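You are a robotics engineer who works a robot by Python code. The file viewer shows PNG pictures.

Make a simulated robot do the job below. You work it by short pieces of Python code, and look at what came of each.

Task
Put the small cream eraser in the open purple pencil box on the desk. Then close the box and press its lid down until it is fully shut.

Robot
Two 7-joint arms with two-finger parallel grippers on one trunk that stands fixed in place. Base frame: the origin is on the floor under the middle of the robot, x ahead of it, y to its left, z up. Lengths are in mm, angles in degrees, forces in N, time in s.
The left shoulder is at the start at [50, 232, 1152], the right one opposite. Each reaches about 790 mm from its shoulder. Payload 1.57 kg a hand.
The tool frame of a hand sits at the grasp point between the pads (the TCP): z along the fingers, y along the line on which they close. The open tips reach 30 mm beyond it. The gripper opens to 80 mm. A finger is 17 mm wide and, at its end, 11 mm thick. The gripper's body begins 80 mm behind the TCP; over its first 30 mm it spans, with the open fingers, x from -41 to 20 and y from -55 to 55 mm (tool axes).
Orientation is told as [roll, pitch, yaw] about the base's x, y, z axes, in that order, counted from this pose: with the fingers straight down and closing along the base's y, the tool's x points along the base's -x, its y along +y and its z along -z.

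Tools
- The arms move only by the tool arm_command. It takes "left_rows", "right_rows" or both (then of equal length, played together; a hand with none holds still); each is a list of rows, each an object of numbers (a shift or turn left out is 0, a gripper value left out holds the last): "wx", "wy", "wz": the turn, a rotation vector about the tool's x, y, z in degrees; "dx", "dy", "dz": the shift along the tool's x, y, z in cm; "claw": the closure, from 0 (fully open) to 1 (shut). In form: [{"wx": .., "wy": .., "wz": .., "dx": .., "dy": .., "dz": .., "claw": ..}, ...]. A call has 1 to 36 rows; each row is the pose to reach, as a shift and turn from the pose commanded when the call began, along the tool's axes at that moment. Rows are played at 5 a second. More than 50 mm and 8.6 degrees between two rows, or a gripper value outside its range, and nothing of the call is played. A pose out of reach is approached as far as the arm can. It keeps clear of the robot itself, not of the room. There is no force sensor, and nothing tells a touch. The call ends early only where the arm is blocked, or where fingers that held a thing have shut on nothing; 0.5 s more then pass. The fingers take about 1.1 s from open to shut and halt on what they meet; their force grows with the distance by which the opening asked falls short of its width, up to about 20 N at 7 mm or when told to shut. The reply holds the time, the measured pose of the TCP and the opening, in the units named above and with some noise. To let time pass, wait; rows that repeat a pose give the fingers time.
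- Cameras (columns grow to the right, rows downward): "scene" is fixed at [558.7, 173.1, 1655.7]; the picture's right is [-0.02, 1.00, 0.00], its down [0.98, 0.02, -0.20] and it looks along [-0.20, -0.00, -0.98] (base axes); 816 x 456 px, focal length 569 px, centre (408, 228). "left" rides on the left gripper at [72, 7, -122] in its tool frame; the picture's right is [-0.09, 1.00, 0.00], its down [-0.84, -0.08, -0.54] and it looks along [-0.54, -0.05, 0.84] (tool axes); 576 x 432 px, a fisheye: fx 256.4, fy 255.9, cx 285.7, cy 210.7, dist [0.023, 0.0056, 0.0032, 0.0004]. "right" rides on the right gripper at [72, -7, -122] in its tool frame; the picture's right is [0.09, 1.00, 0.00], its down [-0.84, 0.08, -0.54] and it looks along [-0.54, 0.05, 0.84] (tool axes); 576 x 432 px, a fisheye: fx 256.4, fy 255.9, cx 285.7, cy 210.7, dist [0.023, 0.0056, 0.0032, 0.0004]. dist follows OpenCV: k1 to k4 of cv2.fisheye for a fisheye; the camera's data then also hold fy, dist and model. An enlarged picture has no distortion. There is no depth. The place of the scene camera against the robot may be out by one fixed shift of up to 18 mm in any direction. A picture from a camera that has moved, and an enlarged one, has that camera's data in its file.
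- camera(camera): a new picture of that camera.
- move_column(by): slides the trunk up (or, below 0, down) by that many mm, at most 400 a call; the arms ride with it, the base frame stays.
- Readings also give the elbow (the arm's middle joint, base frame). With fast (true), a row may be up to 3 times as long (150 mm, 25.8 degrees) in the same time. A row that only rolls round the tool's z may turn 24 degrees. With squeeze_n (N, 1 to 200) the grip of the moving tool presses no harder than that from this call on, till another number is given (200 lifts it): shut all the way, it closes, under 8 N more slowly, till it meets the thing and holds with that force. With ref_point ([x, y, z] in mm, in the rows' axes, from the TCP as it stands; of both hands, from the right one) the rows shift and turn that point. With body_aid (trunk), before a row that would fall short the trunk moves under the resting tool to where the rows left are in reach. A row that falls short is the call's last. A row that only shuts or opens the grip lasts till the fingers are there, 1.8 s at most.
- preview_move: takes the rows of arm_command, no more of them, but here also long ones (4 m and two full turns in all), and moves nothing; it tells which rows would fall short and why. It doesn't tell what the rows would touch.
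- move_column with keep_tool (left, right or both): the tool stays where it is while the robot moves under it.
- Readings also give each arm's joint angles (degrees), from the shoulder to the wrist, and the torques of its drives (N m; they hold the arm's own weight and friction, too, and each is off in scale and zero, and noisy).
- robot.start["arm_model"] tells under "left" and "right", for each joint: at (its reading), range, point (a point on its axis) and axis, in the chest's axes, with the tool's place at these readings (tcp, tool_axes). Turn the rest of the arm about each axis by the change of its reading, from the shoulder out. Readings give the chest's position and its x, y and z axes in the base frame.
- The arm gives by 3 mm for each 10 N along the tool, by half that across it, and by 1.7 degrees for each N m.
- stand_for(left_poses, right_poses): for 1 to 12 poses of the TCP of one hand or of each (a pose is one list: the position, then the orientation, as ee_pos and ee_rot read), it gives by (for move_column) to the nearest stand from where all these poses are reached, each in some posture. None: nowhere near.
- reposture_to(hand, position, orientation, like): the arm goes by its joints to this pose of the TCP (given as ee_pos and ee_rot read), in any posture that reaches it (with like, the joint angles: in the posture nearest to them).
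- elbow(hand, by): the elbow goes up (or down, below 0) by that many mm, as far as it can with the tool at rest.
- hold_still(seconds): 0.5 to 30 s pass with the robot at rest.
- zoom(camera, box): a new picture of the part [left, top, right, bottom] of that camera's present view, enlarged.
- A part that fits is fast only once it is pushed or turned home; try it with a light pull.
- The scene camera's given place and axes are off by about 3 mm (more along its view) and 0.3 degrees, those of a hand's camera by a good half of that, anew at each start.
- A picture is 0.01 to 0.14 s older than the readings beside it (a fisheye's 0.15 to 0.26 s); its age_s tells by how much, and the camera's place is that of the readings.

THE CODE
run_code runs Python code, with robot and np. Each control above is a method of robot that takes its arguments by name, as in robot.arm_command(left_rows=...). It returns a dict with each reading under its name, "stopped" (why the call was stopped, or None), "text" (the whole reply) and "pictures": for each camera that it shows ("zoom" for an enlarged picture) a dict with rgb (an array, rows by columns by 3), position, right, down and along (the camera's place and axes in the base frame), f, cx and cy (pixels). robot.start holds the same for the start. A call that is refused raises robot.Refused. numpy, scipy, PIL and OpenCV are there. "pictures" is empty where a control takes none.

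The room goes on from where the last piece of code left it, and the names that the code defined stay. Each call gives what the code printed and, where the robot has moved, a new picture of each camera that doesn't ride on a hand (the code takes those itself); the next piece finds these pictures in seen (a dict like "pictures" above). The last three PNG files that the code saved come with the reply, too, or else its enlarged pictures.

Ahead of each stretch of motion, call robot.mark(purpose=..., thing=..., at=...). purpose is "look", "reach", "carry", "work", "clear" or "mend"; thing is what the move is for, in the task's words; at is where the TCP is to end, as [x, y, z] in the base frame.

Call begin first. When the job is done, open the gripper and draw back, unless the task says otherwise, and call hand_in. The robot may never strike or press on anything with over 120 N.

Request:
begin()

```text
The code runs in /workdir/runs/start0.
time: 0.0
left_ee_pos: [331.4, 406.8, 1007.7]
left_ee_rot: [0.1, 0.0, 0.1]
left_gripper_width: 80.3
left_joint angles: [1.7, 106.6, 0.8, 116.9, 106.0, -84.8, 26.2]
left_joint torques: [6.22, 9.52, 4.55, -0.74, 0.1, -0.06, 0.0]
left_elbow: [65.9, 513.0, 1235.5]
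right_ee_pos: [346.5, -25.5, 1077.3]
right_ee_rot: [0.1, -0.1, 0.0]
right_gripper_width: 80.0
right_joint angles: [110.8, 18.6, -86.0, 104.6, -68.2, 94.9, -92.3]
right_joint torques: [9.13, -0.16, 4.88, -2.75, 0.07, 0.08, -0.13]
right_elbow: [314.5, -305.8, 1255.9]
trunk travel left (down, up): [-320.0, 122.0]
chest position: [0.5, -0.2, 1151.5]
chest axes: [[1.0, 0.0004, 0.0], [-0.0004, 1.0, 0.0], [0.0, 0.0, 1.0]]
at 0 s; pictures: scene
```

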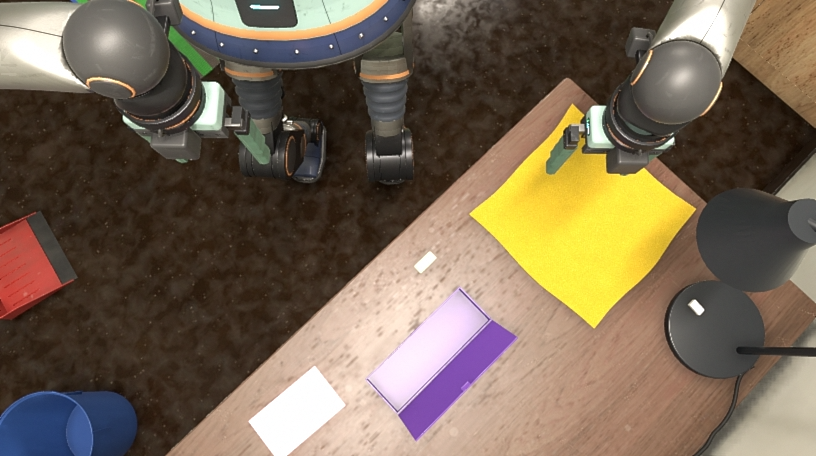

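```python
from PIL import Image
import json
print(robot.start.keys())
print(robot.start["arm_model"])
def sv(p,name):
    Image.fromarray(p["rgb"]).save(name)
z=robot.zoom(camera="scene",box=[340,240,560,456]); Z1=z["pictures"]["zoom"]; sv(Z1,"z1.png")
print({k:v for k,v in Z1.items() if k!="rgb"}, Z1["rgb"].shape)
l=robot.camera(camera="left"); L0=l["pictures"]["left"]; sv(L0,"l0.png")
r=robot.camera(camera="right"); R0=r["pictures"]["right"]; sv(R0,"r0.png")
print({k:v for k,v in L0.items() if k!="rgb"})
print({k:v for k,v in R0.items() if k!="rgb"})
S0=robot.start["pictures"]["scene"]
print({k:v for k,v in S0.items() if k!="rgb"})
```

```text
dict_keys(['stopped', 'text', 'time', 'left_ee_pos', 'left_ee_rot', 'left_gripper_width', 'left_joint angles', 'left_joint torques', 'left_elbow', 'right_ee_pos', 'right_ee_rot', 'right_gripper_width', 'right_joint angles', 'right_joint torques', 'right_elbow', 'trunk travel left (down, up)', 'chest position', 'chest axes', 'pictures', 'arm_model'])
{'left': {'at': [1.75, 106.56, 0.81, 116.92, 105.98, -84.81, 26.16], 'range': [[-66.0, 170.0], [-23.0, 147.0], [-147.0, 147.0], [2.0, 144.0], [-164.0, 164.0], [-115.0, 115.0], [-172.0, 172.0]], 'point': [[50.0, 167.7, 0.0], [50.0, 232.1, 0.0], [49.2, 316.8, 25.2], [67.4, 514.3, 84.8], [157.9, 491.4, 82.1], [331.3, 406.6, 64.7], [331.3, 406.6, 9.7]], 'axis': [[0.0, -1.0, 0.0], [0.9995, 0.0, 0.0305], [0.0087, -0.9585, -0.2849], [0.0433, 0.285, -0.9575], [-0.8947, 0.4376, 0.0898], [-0.4393, -0.8983, 0.0003], [-0.0006, 0.0006, 1.0]], 'slides': [False, False, False, False, False, False, False], 'tcp': [331.4, 406.5, -145.3], 'tool_axes': [[-1.0, -0.0017, -0.0006], [-0.0017, 1.0, -0.0006], [0.0006, -0.0006, -1.0]]}, 'right': {'at': [110.79, 18.64, -86.02, 104.61, -68.23, 94.9, -92.31], 'range':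 [[-66.0, 170.0], [-23.0, 147.0], [-147.0, 147.0], [2.0, 144.0], [-164.0, 164.0], [-115.0, 115.0], [-172.0, 172.0]], 'point': [[50.0, -167.7, 0.0], [50.0, -232.1, 0.0], [128.3, -260.3, 29.7], [316.4, -307.3, 102.6], [338.6, -218.0, 118.0], [346.6, -25.1, 134.9], [346.7, -25.0, 79.9]], 'axis': [[0.0, -1.0, 0.0], [0.3549, 0.0, -0.9349], [0.8858, -0.3197, 0.3363], [-0.3748, -0.0657, 0.9248], [0.0412, 0.9953, 0.0875], [-0.9991, 0.0414, -0.0009], [0.001, 0.002, -1.0]], 'slides': [False, False, False, False, False, False, False], 'tcp': [346.8, -24.7, -75.1], 'tool_axes': [[-1.0, 0.0011, -0.001], [0.0011, 1.0, 0.002], [0.001, 0.002, -1.0]]}}
{'position': array([ 558.7,  173.1, 1655.7]), 'right': array([-0.0161,  0.9999,  0.    ]), 'down': array([ 0.9798,  0.0158, -0.1992]), 'along': array([-0.1992, -0.0032, -0.98  ]), 'f': 1201.6, 'cx': 319.3, 'cy': -25.3, 'age_s': 0.069} (456, 816, 3)
{'position': array([ 258.9,  411.5, 1128.3]), 'right': array([8.93e-02, 9.96e-01, 2.00e-04]), 'down': array([ 0.8371, -0.0752,  0.5419]), 'along': array([ 0.5398, -0.0482, -0.8404]), 'f': 256.4, 'cx': 285.7, 'cy': 210.7, 'fy': 255.9, 'dist': array([0.023 , 0.0056, 0.0032, 0.0004]), 'model': 'fisheye', 'age_s': 0.209}
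{'position': array([ 274.2,  -32.1, 1199. ]), 'right': array([-0.0914,  0.9958,  0.002 ]), 'down': array([0.8365, 0.0757, 0.5427]), 'along': array([ 0.5403,  0.0513, -0.8399]), 'f': 256.4, 'cx': 285.7, 'cy': 210.7, 'fy': 255.9, 'dist': array([0.023 , 0.0056, 0.0032, 0.0004]), 'model': 'fisheye', 'age_s': 0.163}
{'position': array([ 558.7,  173.1, 1655.7]), 'right': array([-0.0161,  0.9999,  0.    ]), 'down': array([ 0.9798,  0.0158, -0.1992]), 'along': array([-0.1992, -0.0032, -0.98  ]), 'f': 569.2, 'cx': 408.0, 'cy': 228.0, 'age_s': 0.069}
at 0 s; pictures: z1.png, l0.png, r0.png
```

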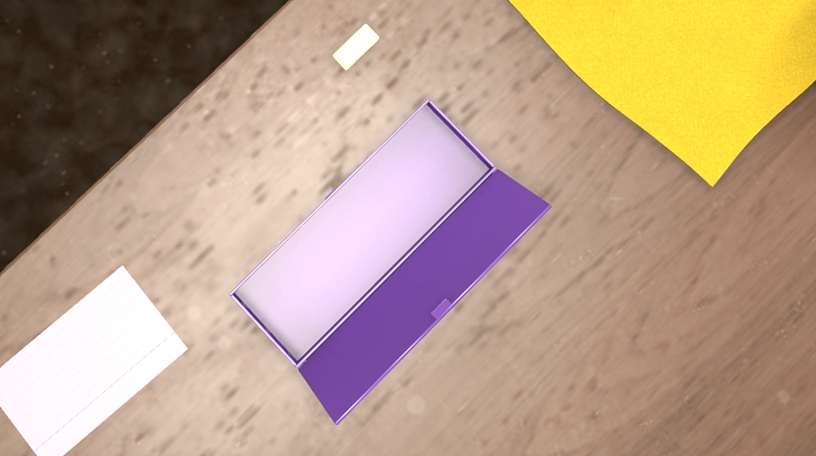

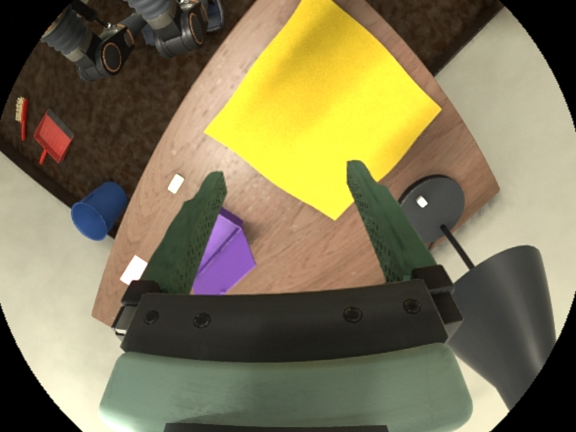

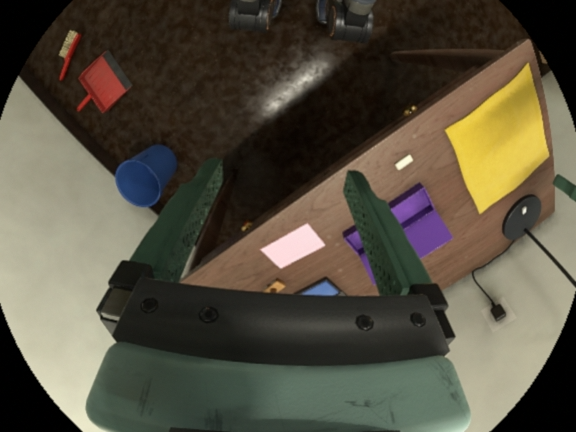

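```python
ZL=robot.zoom(camera="left",box=[140,150,300,310])["pictures"]["zoom"]; sv(ZL,"zl.png")
ZR=robot.zoom(camera="right",box=[320,130,480,290])["pictures"]["zoom"]; sv(ZR,"zr.png")
ZS=robot.zoom(camera="scene",box=[355,275,535,450])["pictures"]["zoom"]; sv(ZS,"zs.png")
for Z in (ZL,ZR,ZS): print({k:v for k,v in Z.items() if k!="rgb"}, Z["rgb"].shape)
```

```text
{'position': array([ 258.9,  411.5, 1128.3]), 'right': array([8.93e-02, 9.96e-01, 2.00e-04]), 'down': array([ 0.8371, -0.0752,  0.5419]), 'along': array([ 0.5398, -0.0482, -0.8404]), 'f': 793.2, 'cx': 529.4, 'cy': 213.8, 'age_s': 0.209} (576, 576, 3)
{'position': array([ 274.2,  -32.1, 1199. ]), 'right': array([-0.0914,  0.9958,  0.002 ]), 'down': array([0.8365, 0.0757, 0.5427]), 'along': array([ 0.5403,  0.0513, -0.8399]), 'f': 695.6, 'cx': -93.8, 'cy': 290.5, 'age_s': 0.163} (576, 576, 3)
{'position': array([ 558.7,  173.1, 1655.7]), 'right': array([-0.0161,  0.9999,  0.    ]), 'down': array([ 0.9798,  0.0158, -0.1992]), 'along': array([-0.1992, -0.0032, -0.98  ]), 'f': 1483.1, 'cx': 311.6, 'cy': -122.5, 'age_s': 0.069} (456, 816, 3)
at 0 s; pictures: zl.png, zr.png, zs.png
```

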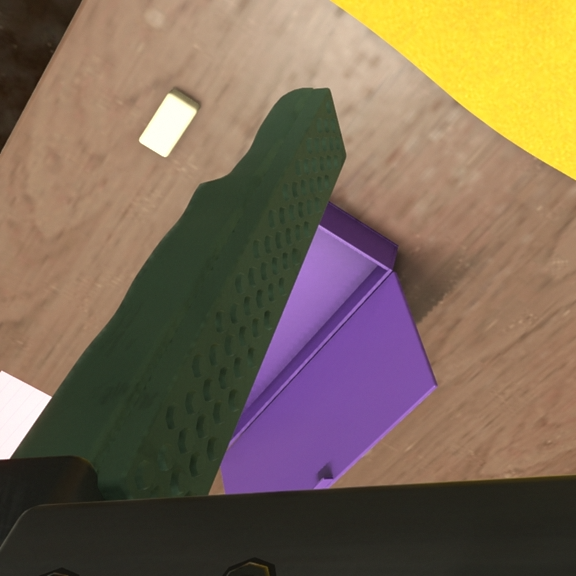

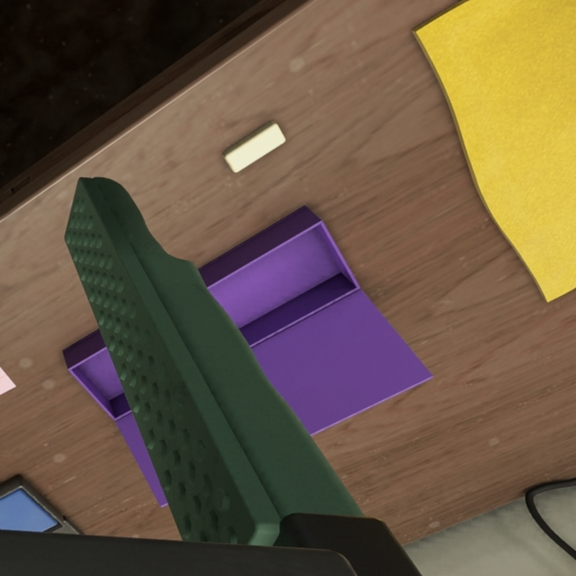

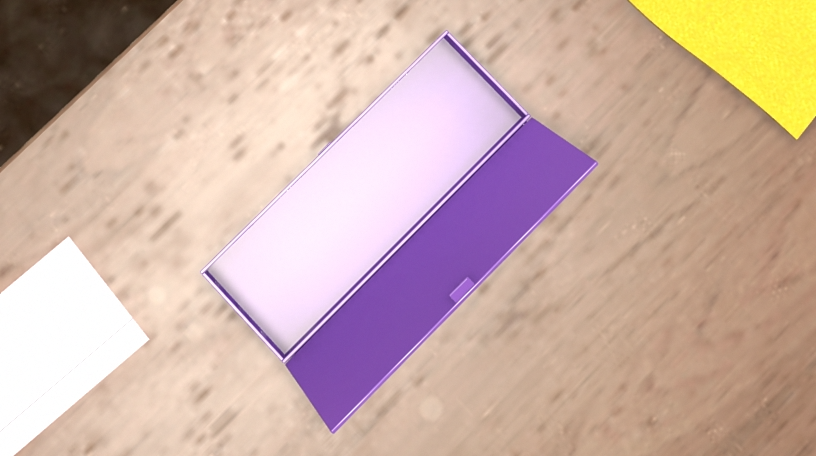

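```python
import cv2
def ray(P,u,v):
    if P.get("model")=="fisheye":
        K=np.array([[P["f"],0,P["cx"]],[0,P["fy"],P["cy"]],[0,0,1]])
        x,y=cv2.fisheye.undistortPoints(np.array([[[u,v]]],float),K,np.array(P["dist"]))[0,0]
    else:
        x=(u-P["cx"])/P["f"]; y=(v-P["cy"])/P["f"]
    d=x*np.array(P["right"])+y*np.array(P["down"])+np.array(P["along"])
    return np.array(P["position"],float), d/np.linalg.norm(d)
def tri(*obs):
    A=np.zeros((3,3));b=np.zeros(3);R=[ray(*o) for o in obs]
    for o,d in R:
        M=np.eye(3)-np.outer(d,d);A+=M;b+=M@o
    p=np.linalg.solve(A,b)
    return p.round(1),[round(float(np.linalg.norm(np.cross(p-o,d))),1) for o,d in R]
def onz(P,u,v,z):
    o,d=ray(P,u,v); return o+d*(z-o[2])/d[2]
def proj(P,p):
    q=np.array(p,float)-P["position"]; c=np.array([q@P["right"],q@P["down"],q@P["along"]])
    if P.get("model")=="fisheye":
        K=np.array([[P["f"],0,P["cx"]],[0,P["fy"],P["cy"]],[0,0,1]])
        return cv2.fisheye.distortPoints(np.array([[[c[0]/c[2],c[1]/c[2]]]]),K,np.array(P["dist"]))[0,0]
    return np.array([P["cx"]+P["f"]*c[0]/c[2],P["cy"]+P["f"]*c[1]/c[2]])
print("eraser LR",tri((ZL,167.5,125),(ZR,255,148)))
print("eraser all",tri((ZL,167.5,125),(ZR,255,148),(Z1,356,47)))
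print("lid corner LR",tri((ZL,437,384),(ZR,432,377)), tri((ZL,437,384),(ZR,432,377),(ZS,597,162)))
print("hinge corner LR",tri((ZL,392,270),(ZR,359,288)), tri((ZL,392,270),(ZR,359,288),(ZS,528,116)))
print("front corner",tri((ZR,323,221),(ZS,447,32)))
print("front corner2",tri((ZR,68,369),(ZS,202,272)))
print("hinge corner2",tri((ZR,116,419),(ZS,284,361)))
print("lid corner2",tri((ZR,162,505),(ZS,333,433)))
print("cloth",tri((L0,205,131),(R0,445,129)),tri((L0,205,131),(R0,445,129),(S0,470,214)))
print("cloth",tri((L0,335,219),(R0,480,213)),tri((L0,335,219),(R0,480,213),(S0,594,327)))
ZL2=robot.zoom(camera="left",box=[150,160,200,210])["pictures"]["zoom"]; sv(ZL2,"zl.png")
ZR2=robot.zoom(camera="right",box=[380,138,430,188])["pictures"]["zoom"]; sv(ZR2,"zr.png")
ZS2=robot.zoom(camera="scene",box=[380,235,470,290])["pictures"]["zoom"]; sv(ZS2,"zs.png")
```

```text
eraser LR (array([422. , 212.4, 765.1]), [0.2, 0.2])
eraser all (array([426.4, 207. , 760.1]), [2.6, 8.1, 9.8])
lid corner LR (array([537.5, 340.9, 844.9]), [0.8, 0.8]) (array([542.6, 336.3, 840.9]), [3.7, 7.7, 10.3])
hinge corner LR (array([510.6, 314.1, 782.7]), [0.2, 0.2]) (array([515.7, 309.1, 778. ]), [3.7, 8.2, 11.0])
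front corner (array([466.2, 257.1, 786.4]), [9.1, 9.1])
front corner2 (array([607.7, 118. , 781.7]), [7.6, 7.6])
hinge corner2 (array([654.5, 166.5, 783.7]), [8.7, 8.7])
lid corner2 (array([682.7, 193.5, 844.9]), [8.6, 8.6])
cloth (array([341.2, 283.4, 762.5]), [0.9, 0.9]) (array([345. , 278.7, 757.4]), [3.2, 8.1, 10.4])
cloth (array([516.3, 474.5, 766. ]), [0.1, 0.1]) (array([522.2, 471.5, 760.2]), [4.3, 8.1, 11.8])
at 0 s; pictures: zl.png, zr.png, zs.png
```

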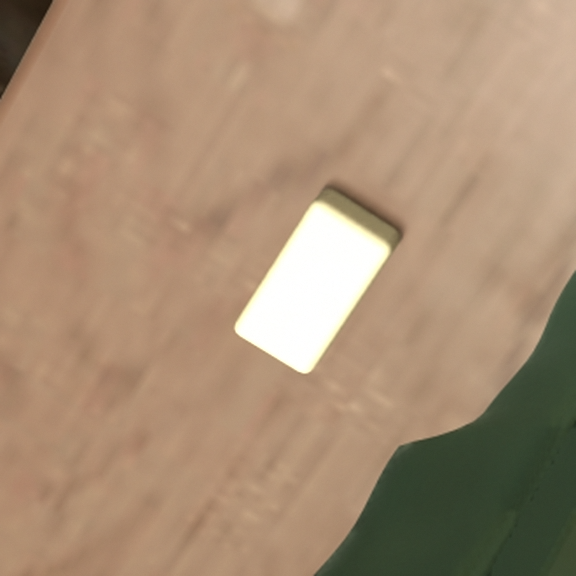

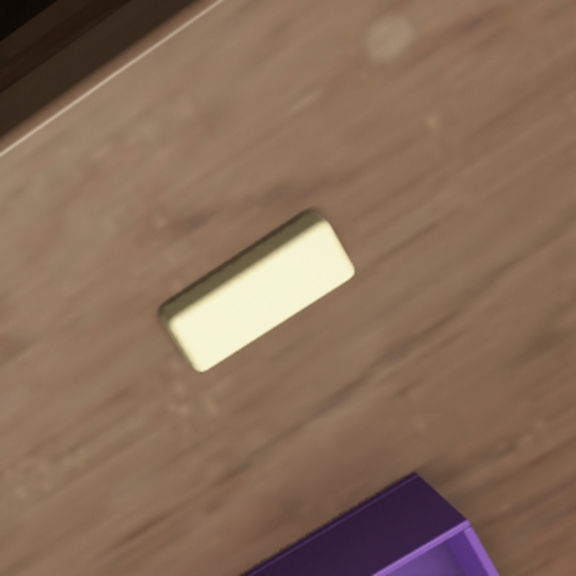

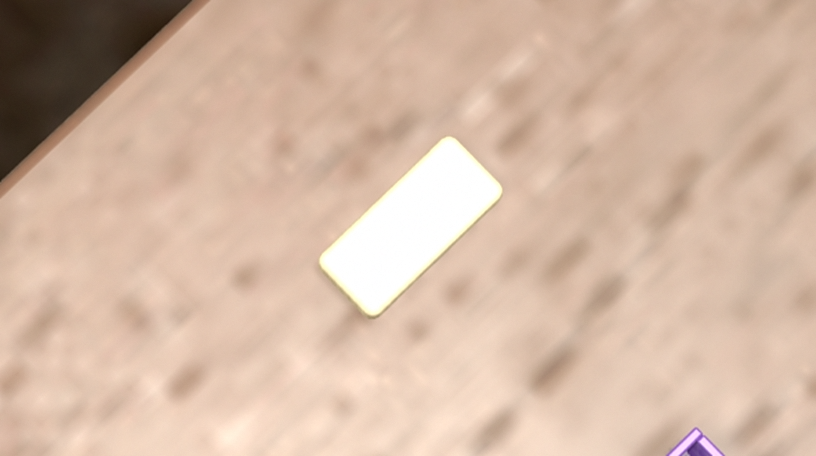

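```python
pairs=[(tri((ZL2,313,287),(ZR2,261,296))[0],(ZS2,411,227)),
(tri((ZL,437,384),(ZR,432,377))[0],(ZS,597,162)),
(tri((ZL,392,270),(ZR,359,288))[0],(ZS,528,116)),
(tri((L0,205,131),(R0,445,129))[0],(S0,470,214)),
(tri((L0,335,219),(R0,480,213))[0],(S0,594,327))]
A=np.zeros((3,3));b=np.zeros(3)
for p,o in pairs:
    oo,d=ray(*o);M=np.eye(3)-np.outer(d,d);A+=M;b+=M@(p-oo);print(p,(M@(p-oo)).round(1))
sh=np.linalg.solve(A+0.03*np.eye(3),b);print(sh)
def fix(P):
    Q=dict(P);Q["position"]=np.array(P["position"])+sh;return Q
ZSf=fix(ZS);ZS2f=fix(ZS2)
print("front corner",tri((ZR,323,221),(ZSf,447,32)))
print("front corner2",tri((ZR,68,369),(ZSf,202,272)))
print("hinge corner1",tri((ZR,359,288),(ZSf,528,116)))
print("hinge corner2",tri((ZR,116,419),(ZSf,284,361)))
print("lid corner1",tri((ZR,432,377),(ZSf,597,162)))
print("lid corner2",tri((ZR,162,505),(ZSf,333,433)))
for uv in [(449,133),(506,191),(373,320),(316,261)]: print(onz(ZS2f,*uv,765).round(1))
for uv in [(316,198),(395,244),(310,377),(232,330)]: print(onz(ZL2,*uv,765).round(1))
for uv in [(326,217),(357,272),(200,375),(166,320)]: print(onz(ZR2,*uv,765).round(1))
# table height from box's vertical edge
top=tri((ZR,323,221),(ZSf,447,32))[0]
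for z in range(745,765,2): print(z,proj(ZR2,[top[0],top[1],z]).round(1), proj(ZR2,top).round(1))
print("spot",tri((ZL2,277,5),(ZR2,390,38)))
ZS3=robot.zoom(camera="scene",box=[420,330,520,410])["pictures"]["zoom"]; sv(ZS3,"zs.png")
ZL3=robot.zoom(camera="left",box=[195,195,275,300])["pictures"]["zoom"]; sv(ZL3,"zl.png")
ZR3=robot.zoom(camera="right",box=[385,175,465,260])["pictures"]["zoom"]; sv(ZR3,"zr.png")
```

```text
[422.  212.5 764.9] [-10.3  14.    1.9]
[537.5 340.9 844.9] [-9.7 14.2  2.8]
[510.6 314.1 782.7] [-10.   15.3   2.6]
[341.2 283.4 762.5] [-10.5  13.4   3.9]
[516.3 474.5 766. ] [-12.4  13.7   4.8]
[-10.49465692  14.08545954   3.40244816]
front corner (array([461.6, 265.9, 783.1]), [0.3, 0.3])
front corner2 (array([601.8, 124.6, 782.7]), [0.9, 0.9])
hinge corner1 (array([510.1, 312.8, 784.2]), [0.1, 0.1])
hinge corner2 (array([649.1, 173.3, 783.8]), [0.1, 0.1])
lid corner1 (array([537.1, 340.4, 846.3]), [0.4, 0.4])
lid corner2 (array([677.6, 200.4, 844.6]), [0.0, 0.0])
[403.3 219.7 765. ]
[414.3 230.7 765. ]
[439.5 205.6 765. ]
[428.4 194.6 765. ]
[404.7 219.1 765. ]
[415.  230.6 765. ]
[441.  205.5 765. ]
[429.8 194.1 765. ]
[403.7 219.5 765. ]
[414.7 230.6 765. ]
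[440.4 205.7 765. ]
[428.8 194.  765. ]
745 [386.4 447.1] [469.4 522.6]
747 [390.5 450.9] [469.4 522.6]
749 [394.6 454.6] [469.4 522.6]
751 [398.8 458.4] [469.4 522.6]
753 [402.9 462.2] [469.4 522.6]
755 [407.1 466. ] [469.4 522.6]
757 [411.4 469.9] [469.4 522.6]
759 [415.6 473.7] [469.4 522.6]
761 [419.9 477.6] [469.4 522.6]
763 [424.2 481.6] [469.4 522.6]
spot (array([369.3, 221.7, 759.5]), [1.1, 1.1])
at 0 s; pictures: zs.png, zl.png, zr.png
```

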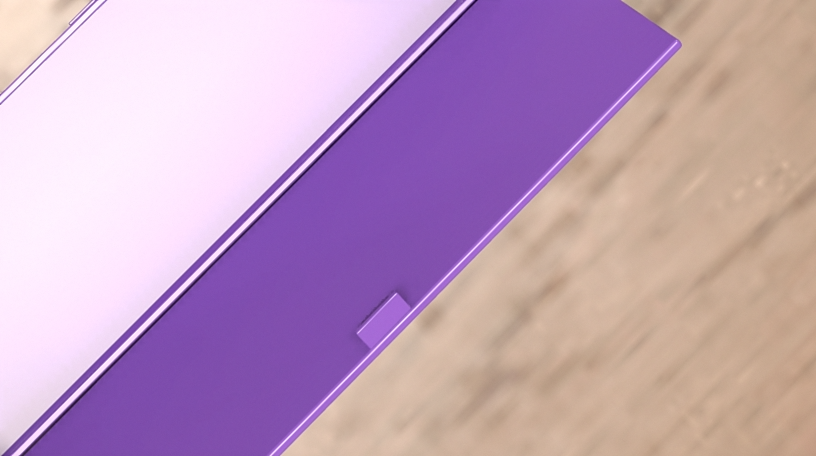

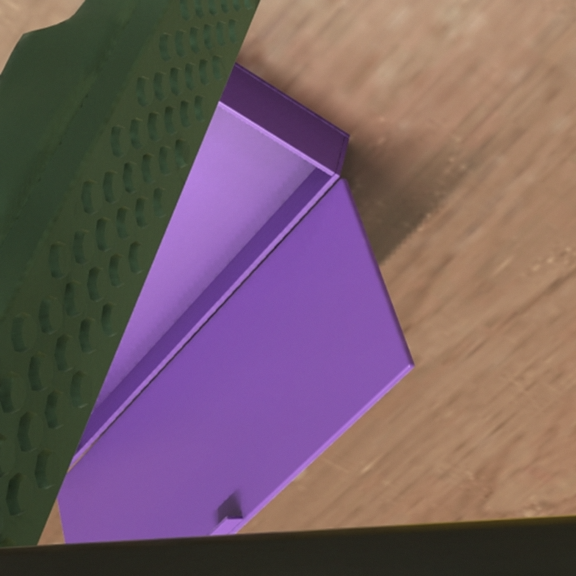

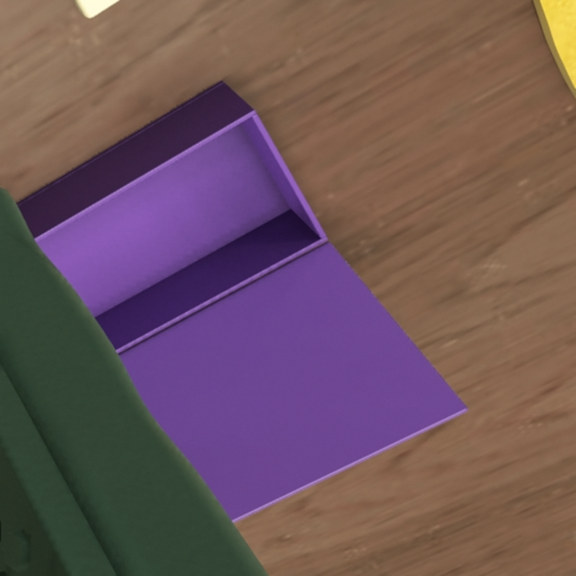

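```python
from scipy.spatial.transform import Rotation as Rot, Slerp
from scipy.interpolate import CubicSpline
RD=np.diag([-1.,1,-1])
def Rm(rpy): return Rot.from_euler("xyz",rpy,degrees=True).as_matrix()@RD
cmd={"p":np.array(robot.start["left_ee_pos"],float),"R":Rm(robot.start["left_ee_rot"])}
def mkrows(poses):
    rows=[]
    for p,R,c in poses:
        d=cmd["R"].T@(np.array(p)-cmd["p"])/10
        w=Rot.from_matrix(cmd["R"].T@R).as_rotvec(degrees=True)
        r=dict(dx=float(d[0]),dy=float(d[1]),dz=float(d[2]),wx=float(w[0]),wy=float(w[1]),wz=float(w[2]))
        if c is not None: r["claw"]=float(c)
        rows.append(r)
    return rows
def show(r):
    for k in ["time","stopped","left_ee_pos","left_ee_rot","left_gripper_width","left_joint angles","left_joint torques","left_elbow","chest position"]: print(k,r.get(k))
def play(poses,**kw):
    r=robot.arm_command(left_rows=mkrows(poses),**kw)
    cmd["p"]=np.array(poses[-1][0],float);cmd["R"]=poses[-1][1]
    show(r)
    if r["stopped"]: print(r["text"])
    return r
def ease(t): return t*t*(3-2*t)
def bez(P,n):
    P=np.array(P,float);ts=np.linspace(0,1,400)
    from math import comb
    k=len(P)-1
    C=sum(np.outer(comb(k,i)*ts**i*(1-ts)**(k-i),P[i]) for i in range(k+1))
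    s=np.r_[0,np.cumsum(np.linalg.norm(np.diff(C,axis=0),axis=1))]
    e=ease(np.arange(1,n+1)/n)
    return np.array([np.interp(e*s[-1],s,C[:,j]) for j in range(3)]).T,e
def path(ctrl,R1,n,c0=None,c1=None):
    pts,e=bez([cmd["p"]]+list(ctrl),n)
    sl=Slerp([0,1],Rot.from_matrix([cmd["R"],R1]))
    return [(p,sl(min(1,t)).as_matrix(),None if c1 is None else c0+(c1-c0)*t) for p,t in zip(pts,e)]
RG=Rm([0,0,-45])
P=path([[410,235,950],[422,212.5,850]],RG,11,0,0.5)
print(robot.preview_move(left_rows=mkrows(P+[([422,212.5,790],RG,None),([422,212.5,850],RG,None),([556,219,850],RG,None),([556,219,793],RG,None),([556,219,900],RG,None),([615,300,900],RG,None),([615,300,860],RG,None),([540,203,815],RG,None)]))["text"])
robot.mark(purpose="reach",thing="small cream eraser",at=[422,212.5,850])
r=play(P)
L1=robot.camera(camera="left")["pictures"]["left"]; sv(L1,"l1.png")
```

```text
left hand would fall short: row 12, 13, 14, 15, 16, 17, 18, 19 (row 12: joint 1, 2 at its end (1 is at the shoulder); short by 51.0 mm and 0.0 degrees; another posture of the arm reaches the last pose; with body_aid the robot looks for a place from which the rows are in reach)
time 2.7
stopped None
left_ee_pos [422.6, 210.2, 846.9]
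left_ee_rot [0.0, -0.1, -45.0]
left_gripper_width 40.6
left_joint angles [-66.6, 146.3, 38.6, 104.8, 103.0, -49.8, 12.2]
left_joint torques [12.74, 1.72, 3.67, -0.53, 0.1, -0.12, 0.01]
left_elbow [288.6, 382.5, 1238.2]
chest position [0.5, -0.2, 1151.7]
at 3 s; pictures: scene, l1.png
```

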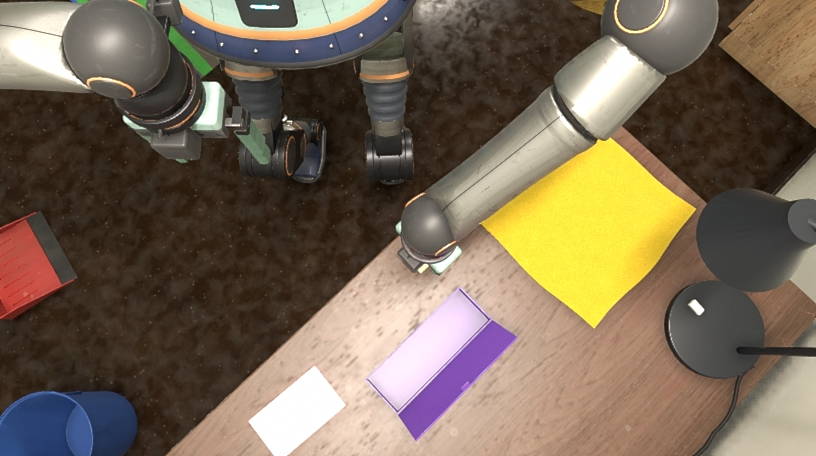

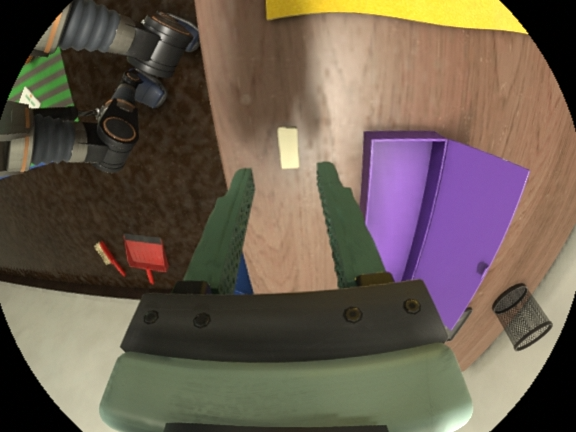

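```python
from scipy.optimize import least_squares
AM=robot.start["arm_model"]["left"]
def fk(q,chest=np.array([0.5,-0.2,1151.6])):
    T=np.eye(4);el=None
    for i in range(7):
        a=np.array(AM["axis"][i]);a/=np.linalg.norm(a);pt=np.array(AM["point"][i])
        if i==3: el=(T@np.r_[pt,1])[:3]
        R=Rot.from_rotvec(a*np.radians(q[i]-AM["at"][i])).as_matrix()
        M=np.eye(4);M[:3,:3]=R;M[:3,3]=pt-R@pt;T=T@M
    return (T@np.r_[AM["tcp"],1])[:3]+chest,T[:3,:3]@np.array(AM["tool_axes"]).T,el+chest
q0=np.array(r["left_joint angles"]);print(fk(q0))
def ik(p,R,q,ez):
    def f(x):
        pp,RR,el=fk(x)
        return np.r_[pp-p,Rot.from_matrix(RR@R.T).as_rotvec(degrees=True)*5,(el[2]-ez)*0.05]
    s=least_squares(f,q);return s.x,np.linalg.norm(s.fun[:6])
q=q0.copy();Q={}
for ez in range(1240,1020,-20):
    q,e=ik(np.array([422.6,210.2,847]),RG,q,ez);Q[ez]=q;print(ez,q.round(0),round(e,1),fk(q)[2].round(0))
for ez in (1160,1100):
  for p,dz in [([422,212,790],-35),([556,219,850],-20),([556,219,793],-60),([556,219,890],-10)]:
    q,e=ik(np.array(p),RG,Q[ez],ez+dz);print(p,q.round(0),round(e,1),fk(q)[2].round(0))
ZE=robot.zoom(camera="left",box=[250,110,326,186])["pictures"]["zoom"]; sv(ZE,"ze.png")
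ZB=robot.zoom(camera="left",box=[350,110,540,300])["pictures"]["zoom"]; sv(ZB,"zb.png")
```

```text
(array([423.3093106 , 209.35152142, 846.90852789]), array([[-7.05443378e-01,  7.08768304e-01, -1.52304781e-04],
       [ 7.08768349e-01,  7.05443224e-01, -9.46583783e-04],
       [-5.64486282e-04, -7.74689994e-04, -9.99999900e-01]]), array([ 287.93419232,  384.89642542, 1237.3239263 ]))
1240 [-66. 147.  38. 105. 103. -49.  12.] 0.0 [ 288.  383. 1240.]
1220 [-70. 143.  44. 105.  99. -55.  14.] 0.0 [ 284.  399. 1220.]
1200 [-75. 139.  51. 105.  94. -60.  14.] 0.0 [ 279.  412. 1200.]
1180 [-80. 137.  59. 105.  91. -64.  14.] 0.0 [ 275.  422. 1180.]
1160 [-86. 135.  66. 105.  87. -69.  14.] 0.0 [ 270.  429. 1160.]
1140 [-92. 133.  74. 105.  84. -73.  14.] 0.0 [ 265.  434. 1140.]
1120 [-98. 132.  82. 105.  81. -78.  14.] 0.0 [ 261.  437. 1120.]
1100 [-104.  132.   90.  105.   78.  -82.   13.] 0.0 [ 256.  438. 1100.]
1080 [-110.  132.   98.  105.   75.  -86.   12.] 0.0 [ 250.  437. 1080.]
1060 [-117.  133.  106.  105.   72.  -91.   10.] 0.0 [ 245.  434. 1060.]
1040 [-123.  135.  114.  105.   68.  -95.    9.] 0.0 [ 240.  429. 1040.]
[422, 212, 790] [-95. 136.  67. 100.  81. -65.  14.] 0.0 [ 274.  422. 1125.]
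[556, 219, 850] [-91. 151.  72.  63.  97. -73. -11.] 0.0 [ 318.  356. 1140.]
[556, 219, 793] [-100.  154.   76.   58.   92.  -70.  -13.] 0.0 [ 318.  345. 1100.]
[556, 219, 890] [-89. 150.  78.  66.  95. -80. -10.] 0.0 [ 315.  364. 1150.]
[422, 212, 790] [-114.  134.   92.  100.   71.  -78.   11.] 0.0 [ 250.  431. 1065.]
[556, 219, 850] [-106.  151.  102.   63.   75.  -87.  -12.] 0.0 [ 307.  358. 1080.]
[556, 219, 793] [-115.  154.  109.   58.   67.  -84.  -16.] 0.0 [ 301.  342. 1040.]
[556, 219, 890] [-105.  150.  107.   66.   75.  -93.  -11.] 0.0 [ 309.  361. 1090.]
at 3 s; pictures: ze.png, zb.png
```

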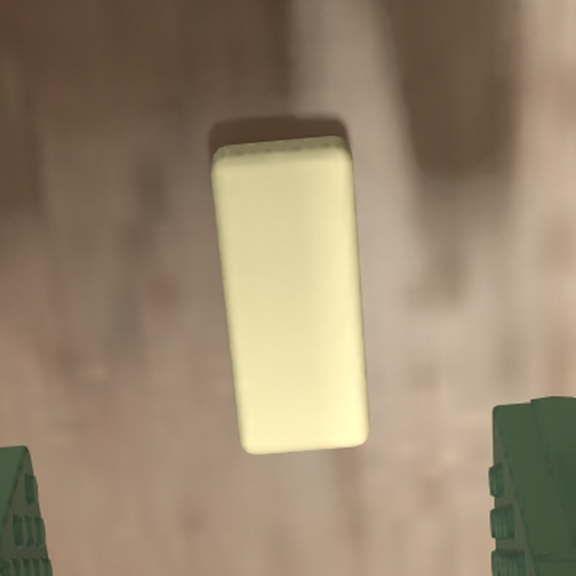

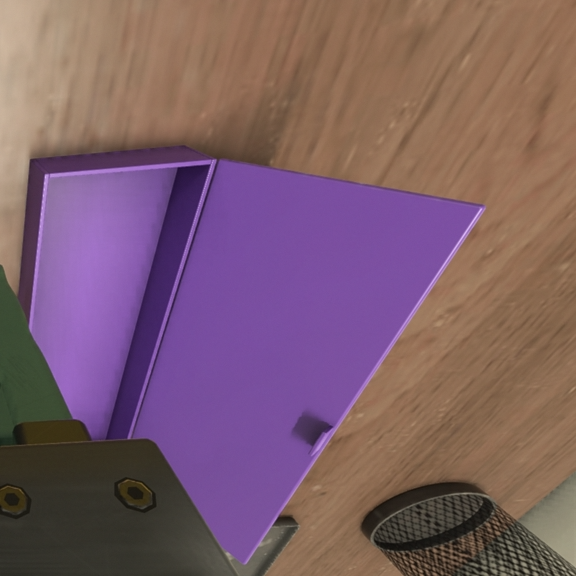

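```python
lo=np.array(AM["range"])[:,0];hi=np.array(AM["range"])[:,1]
def best(p,R,h):
    p=np.array(p,float)-[0,0,h];q=q0.copy();out=(-99,None)
    for ez in range(1340,1080,-20):
        q,e=ik(p,R,q,ez)
        m=min((q-lo).min(),(hi-q).min())
        if e<0.7 and m>out[0]: out=(round(m,1),q.round(0))
    return out
def RT(t): return Rm([0,-t,-45])
print(RT(20).round(2))
for h in (-100,-160,-220):
    print(h)
    for nm,p,R in [("grasp",[422,212,790],RG),("over",[530,245,850],RG),("put",[530,245,793],RG),("behind",[610,290,890],RT(20)),("behind low",[610,290,858],RT(20)),("press",[531,208,810],RT(20)),("press12",[531,208,810],RT(12))]:
        print("  ",nm,best(p,R,h))
print("eraser",tri((ZE,293,306),(ZL2,313,287),(ZR2,261,296)))
for uv in [(213,160),(351,150),(369,445),(243,455)]: print(onz(ZE,*uv,765).round(1))
print("front corner",tri((ZB,45,175),(ZR3,256,111),(ZSf,447,32)))
print("front corner bottom",tri((ZB,30,159),(ZR3,223,81)))
print("hinge corner1",tri((ZB,216,160),(ZR3,328,241),(ZL3,339,175)))
print("hinge corner bottom",tri((ZB,186,146),(ZL3,350,135)))
print("lid corner1",tri((ZB,485,207),(ZR3,467,409),(ZL3,413,367)))
print("lid corner2",tri((ZB,247,564),(ZR,162,505),(ZSf,333,433)))
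print("inner floor corner",tri((ZB,177,168),(ZR3,291,210)))
```

```text
[[-0.66  0.71  0.24]
 [ 0.66  0.71 -0.24]
 [-0.34  0.   -0.94]]
-100
   grasp (np.float64(3.0), array([-60., 144.,  40., 107., 107., -55.,  10.]))
   over (np.float64(-31.8), array([-51., 179.,  -1.,  77., 180., -52., -47.]))
   put (np.float64(-5.8), array([-72., 149.,  48.,  76., 116., -64., -12.]))
   behind (np.float64(-0.1), array([-66., 144.,  48.,  60., 133., -61., -36.]))
   behind low (np.float64(-0.2), array([-66., 147.,  39.,  61., 141., -54., -40.]))
   press (np.float64(1.3), array([-61., 146.,  35.,  92., 123., -36., -12.]))
   press12 (np.float64(-32.3), array([-52., 179.,  -1.,  86., 195., -34., -58.]))
-160
   grasp (np.float64(7.4), array([-59., 138.,  51., 108., 108., -68.,  10.]))
   over (np.float64(0.4), array([-62., 147.,  56.,  75., 117., -80., -13.]))
   put (np.float64(-31.8), array([-51., 179.,  -1.,  77., 180., -52., -47.]))
   behind (np.float64(-35.0), array([-51., 171.,  -8.,  57., 199., -62., -65.]))
   behind low (np.float64(0.3), array([-61., 147.,  42.,  59., 139., -62., -37.]))
   press (np.float64(7.0), array([-59., 139.,  47.,  92., 117., -50.,  -8.]))
   press12 (np.float64(2.7), array([-61., 144.,  50.,  86., 118., -59.,  -8.]))
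-220
   grasp (np.float64(10.1), array([-53., 137.,  55., 107., 114., -76.,   7.]))
   over (np.float64(1.3), array([-63., 146.,  69.,  70., 112., -92., -12.]))
   put (np.float64(0.5), array([-62., 146.,  57.,  75., 117., -81., -13.]))
   behind (np.float64(-33.7), array([-48., 171.,  -8.,  49., 198., -71., -61.]))
   behind low (np.float64(1.8), array([-62., 145.,  57.,  54., 128., -74., -34.]))
   press (np.float64(7.8), array([-53., 139.,  50.,  90., 121., -58.,  -9.]))
   press12 (np.float64(4.9), array([-61., 142.,  61.,  84., 115., -72.,  -7.]))
eraser (array([422.5, 212.7, 764.6]), [0.8, 0.3, 0.6])
[405.5 220.2 765. ]
[416.7 230.8 765. ]
[441.5 205.6 765. ]
[430.5 194.8 765. ]
front corner (array([461.9, 265.6, 783.7]), [0.7, 0.8, 0.1])
front corner bottom (array([462. , 265.9, 759.5]), [0.7, 0.7])
hinge corner1 (array([510.6, 314.1, 783.9]), [1.0, 0.1, 1.0])
hinge corner bottom (array([511.1, 314.6, 760.6]), [1.1, 1.1])
lid corner1 (array([537.4, 340.5, 846.3]), [0.9, 0.5, 0.5])
lid corner2 (array([677.3, 200.3, 845.8]), [0.7, 0.8, 0.2])
inner floor corner (array([506.2, 303.4, 774.7]), [2.1, 2.1])
at 3 s; pictures: none, as the robot has not moved
```

```python
robot.mark(purpose="reach",thing="small cream eraser",at=[422.6,210.2,847])
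r=robot.move_column(by=-220,keep_tool="left");show(r);print(r["text"][:300])
cmd["p"]=np.array(r["left_ee_pos"],float);cmd["R"]=Rm(r["left_ee_rot"])
print(robot.preview_move(left_rows=mkrows([([423,212.7,791],RG,None),([423,212.7,835],RG,None),([518,257,835],RG,None),([518,257,794],RG,None),([518,257,880],RT(8),None),([570,280,900],RT(18),None),([616,296,890],RT(20),None),([616,296,858],RT(20),None),([575,250,875],RT(20),None),([531,208,810],RT(12),None)]))["text"])
L2=robot.camera(camera="left")["pictures"]["left"]; sv(L2,"l1.png")
ZE2=robot.zoom(camera="left",box=[215,100,355,240])["pictures"]["zoom"]; sv(ZE2,"ze.png")
```

```text
time 6.3
stopped None
left_ee_pos [422.8, 210.0, 847.5]
left_ee_rot [0.0, -0.2, -45.0]
left_gripper_width 40.6
left_joint angles [-41.5, 141.2, 49.7, 102.6, 124.4, -78.6, 1.9]
left_joint torques [10.12, 3.6, 3.9, -1.98, 0.01, 0.05, 0.0]
left_elbow [218.2, 404.4, 1102.7]
chest position [-0.2, 0.0, 932.9]
time: 6.3
left_ee_pos: [422.8, 210.0, 847.5]
left_ee_rot: [0.0, -0.2, -45.0]
left_gripper_width: 40.6
left_joint angles: [-41.5, 141.2, 49.7, 102.6, 124.4, -78.6, 1.9]
left_joint torques: [10.12, 3.6, 3.9, -1.98, 0.01, 0.05, 0.0]
left_elbow: [218.2, 404.4, 1102.7]
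right_ee_pos: [347.5, -24.5, 858.7]
every row is in reach
at 6 s; pictures: scene, l1.png, ze.png
```

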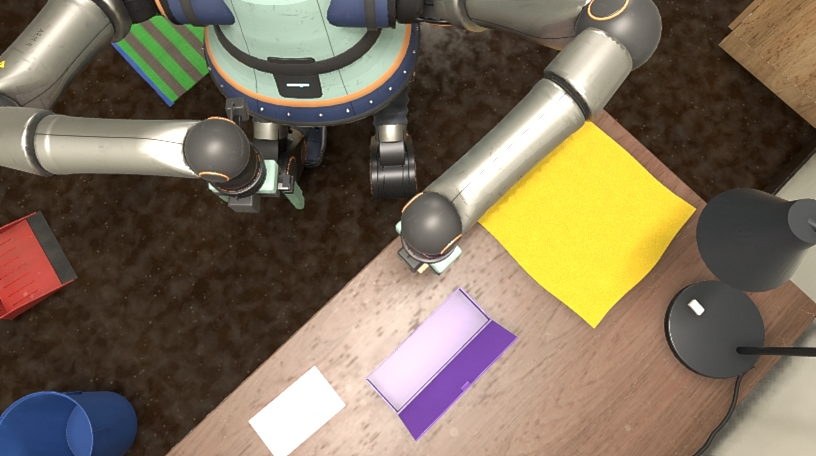

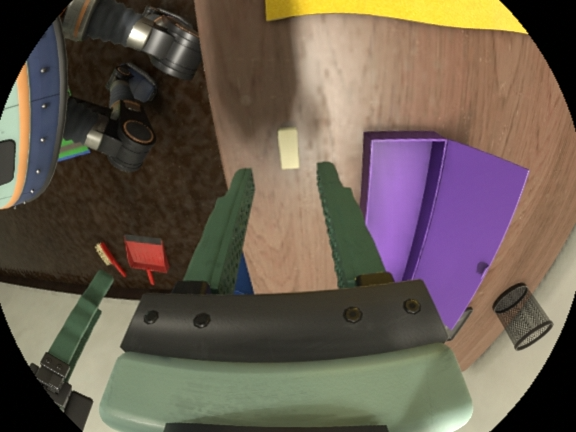

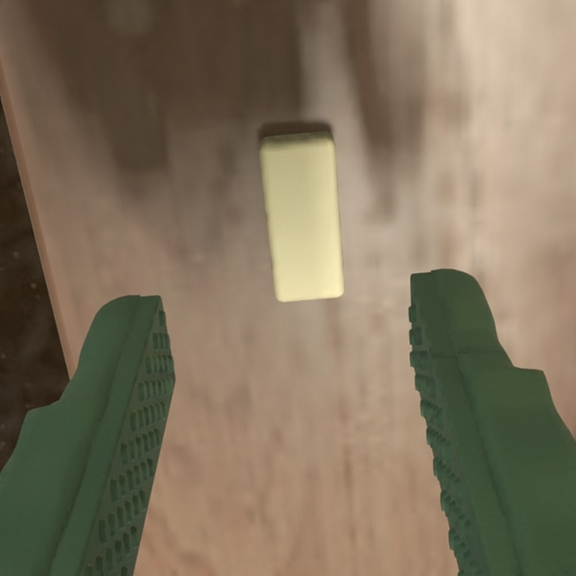

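```python
p=np.array(r["left_ee_pos"]);R=Rm(r["left_ee_rot"])
for y in (-20.3,20.3):
    for x in (8.5,5):
        print(x,y,proj(ZE2,p+R@[x,y,30]).round(0))
print(onz(ZE2,303,221,765))
# desk height by photo-consistency between the hand views
def ortho(P,z,x0=370,x1=460,y0=150,y1=250,s=0.4):
    xs,ys=np.meshgrid(np.arange(x0,x1,s),np.arange(y0,y1,s),indexing="ij")
    q=np.stack([xs,ys,np.full_like(xs,z)],-1)-P["position"]
    d=q@P["along"];u=P["cx"]+P["f"]*(q@P["right"])/d;v=P["cy"]+P["f"]*(q@P["down"])/d
    return cv2.remap(P["rgb"],u.astype("f4"),v.astype("f4"),cv2.INTER_LINEAR)
print("spot",tri((ZE2,132,17),(ZR2,390,38)),tri((ZE2,132,17),(ZR2,390,38),(ZL2,277,3)))
e=onz(ZL2,355,220,765)
for z in (765,761,759,757,755): print(z,proj(ZL2,[e[0],e[1],z]).round(0))
e=onz(ZR2,245,268,765)
for z in (765,761,759,757,755): print(z,proj(ZR2,[e[0],e[1],z]).round(0))
a=cv2.resize(ZL2["rgb"][160:280,300:420],None,fx=5,fy=5,interpolation=cv2.INTER_CUBIC);b=cv2.resize(ZR2["rgb"][200:320,180:300],None,fx=5,fy=5,interpolation=cv2.INTER_CUBIC)
Image.fromarray(np.hstack([a,b])).save("c.png")
```

```text
8.5 -20.3 [162. 296.]
5 -20.3 [165. 315.]
8.5 20.3 [403. 275.]
5 20.3 [403. 294.]
[424.67814725 213.24186481 765.        ]
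spot (array([370.7, 222.3, 757.2]), [2.1, 2.1]) (array([370.5, 221.8, 758.3]), [2.2, 2.1, 0.6])
765 [355. 220.]
761 [363. 211.]
759 [367. 207.]
757 [371. 202.]
755 [375. 198.]
765 [245. 268.]
761 [237. 261.]
759 [233. 258.]
757 [229. 255.]
755 [226. 251.]
at 6 s; pictures: c.png
```

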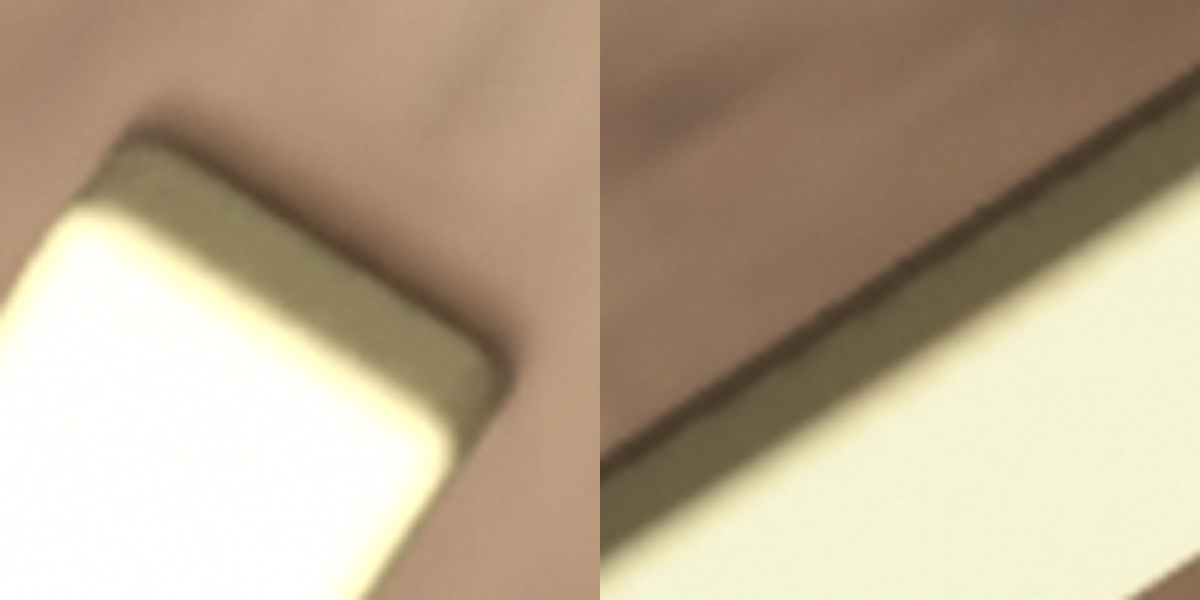

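```python
G=np.array([423.8,212.8,790])
robot.mark(purpose="reach",thing="small cream eraser",at=G.tolist())
r=play(path([[423.8,212.8,825],G],RG,5,0.5,0.62))
ZE3=robot.zoom(camera="left",box=[235,115,335,215])["pictures"]["zoom"]; sv(ZE3,"ze.png")
R1=robot.camera(camera="right")["pictures"]["right"]; sv(R1,"r1.png")
u,v=proj(R1,[424,213,775]);print(u,v)
ZR4=robot.zoom(camera="right",box=[int(u-40),int(v-40),int(u+40),int(v+40)])["pictures"]["zoom"]; sv(ZR4,"zr.png")
```

```text
time 7.7
stopped None
left_ee_pos [421.9, 213.3, 791.3]
left_ee_rot [-0.1, 0.1, -44.9]
left_gripper_width 30.6
left_joint angles [-47.6, 139.8, 47.9, 106.4, 118.0, -72.0, 4.7]
left_joint torques [10.97, 3.24, 4.1, -1.77, 0.07, -0.02, -0.03]
left_elbow [232.0, 409.5, 1079.0]
chest position [-0.2, 0.0, 932.5]
469.8035331649719 236.84532186406938
at 8 s; pictures: scene, ze.png, r1.png, zr.png
```

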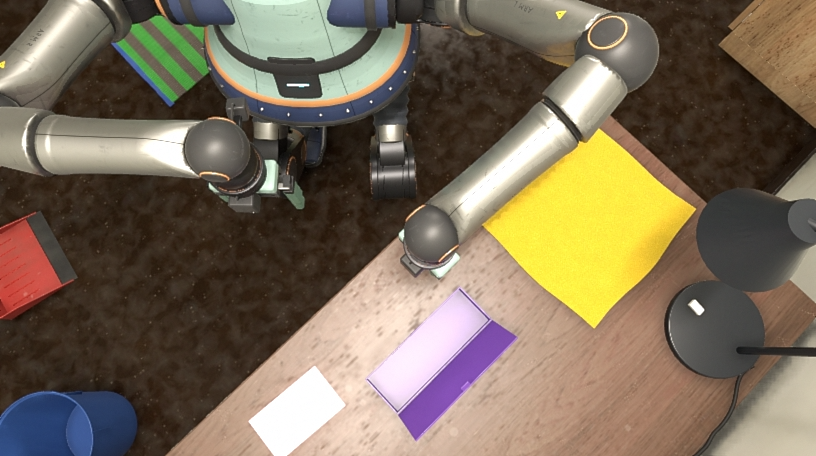

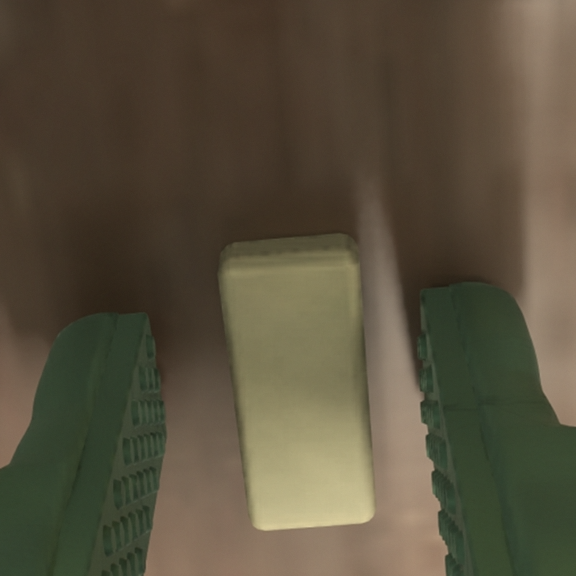

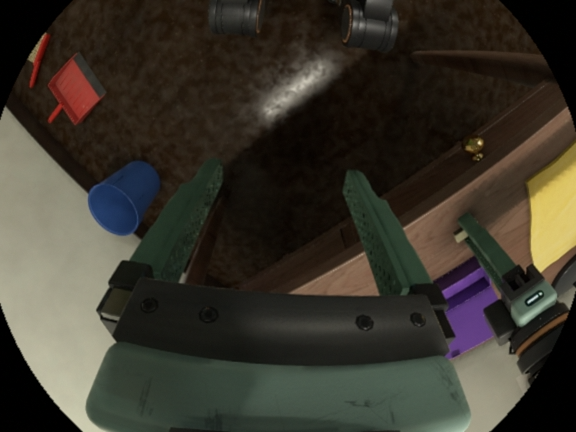

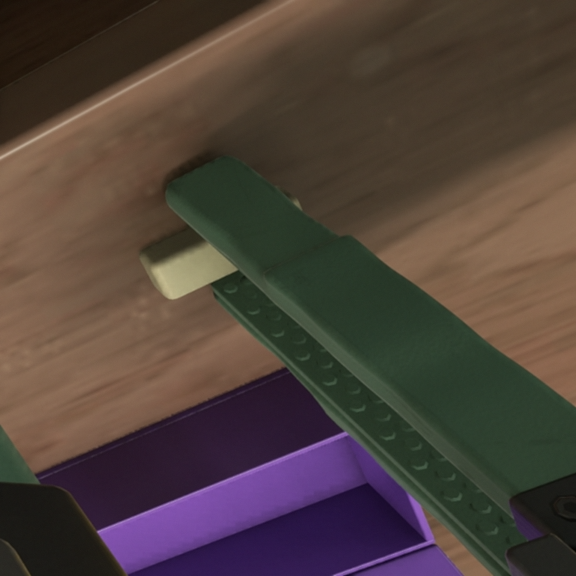

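```python
print("eraser far-right top corner",tri((ZE3,373,521),(ZR4,171,299)))
print("tip corner (near finger, outer, cam side)",tri((ZE3,72,320),(ZR4,224,156)))
print("eraser centre",tri((ZE3,301,393),(ZE2,303,221),(ZL2,313,287),(ZR2,261,296)), onz(ZE3,301,393,765))
print(cmd["p"])
```

```text
eraser far-right top corner (array([440.6, 206.2, 767.3]), [0.9, 0.9])
tip corner (near finger, outer, cam side) (array([398.1, 201.6, 761.2]), [0.6, 0.6])
eraser centre (array([423.4, 212.7, 764.5]), [1.0, 1.4, 1.0, 1.5]) [424.30121059 212.7428104  765.        ]
[423.8 212.8 790. ]
at 8 s; pictures: none, as the robot has not moved
```

```python
r=play([(cmd["p"],RG,1.0)],squeeze_n=12)
if 10<r["left_gripper_width"]<18:
    A=np.array([519,257,828.])
    robot.mark(purpose="carry",thing="small cream eraser",at=[519,257,793])
    P=path([[424,213,850],[500,248,855],A],RG,9)
    pv=robot.preview_move(left_rows=mkrows(P+[([519,257,793],RG,None)]))["text"];print(pv)
    if "every row" in pv:
        r=play(P)
L3=robot.camera(camera="left")["pictures"]["left"]; sv(L3,"l1.png")
ZE4=robot.zoom(camera="left",box=[205,80,365,240])["pictures"]["zoom"]; sv(ZE4,"ze.png")
```

```text
time 8.9
stopped None
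left_ee_pos [421.9, 213.4, 791.4]
left_ee_rot [-0.1, 0.1, -44.9]
left_gripper_width 15.2
left_joint angles [-47.6, 139.8, 47.9, 106.4, 118.0, -72.0, 4.7]
left_joint torques [11.36, 2.82, 4.04, -1.67, 0.12, -0.05, 0.0]
left_elbow [232.0, 409.5, 1079.0]
chest position [-0.2, 0.0, 932.5]
every row is in reach
time 11.1
stopped None
left_ee_pos [519.9, 257.2, 826.9]
left_ee_rot [0.0, 0.1, -44.9]
left_gripper_width 15.2
left_joint angles [-54.7, 146.6, 50.2, 75.5, 122.9, -81.5, -15.8]
left_joint torques [13.1, 2.36, 3.53, -1.99, -0.02, 0.03, -0.02]
left_elbow [264.6, 379.8, 1068.0]
chest position [-0.2, 0.0, 932.5]
at 11 s; pictures: scene, l1.png, ze.png
```

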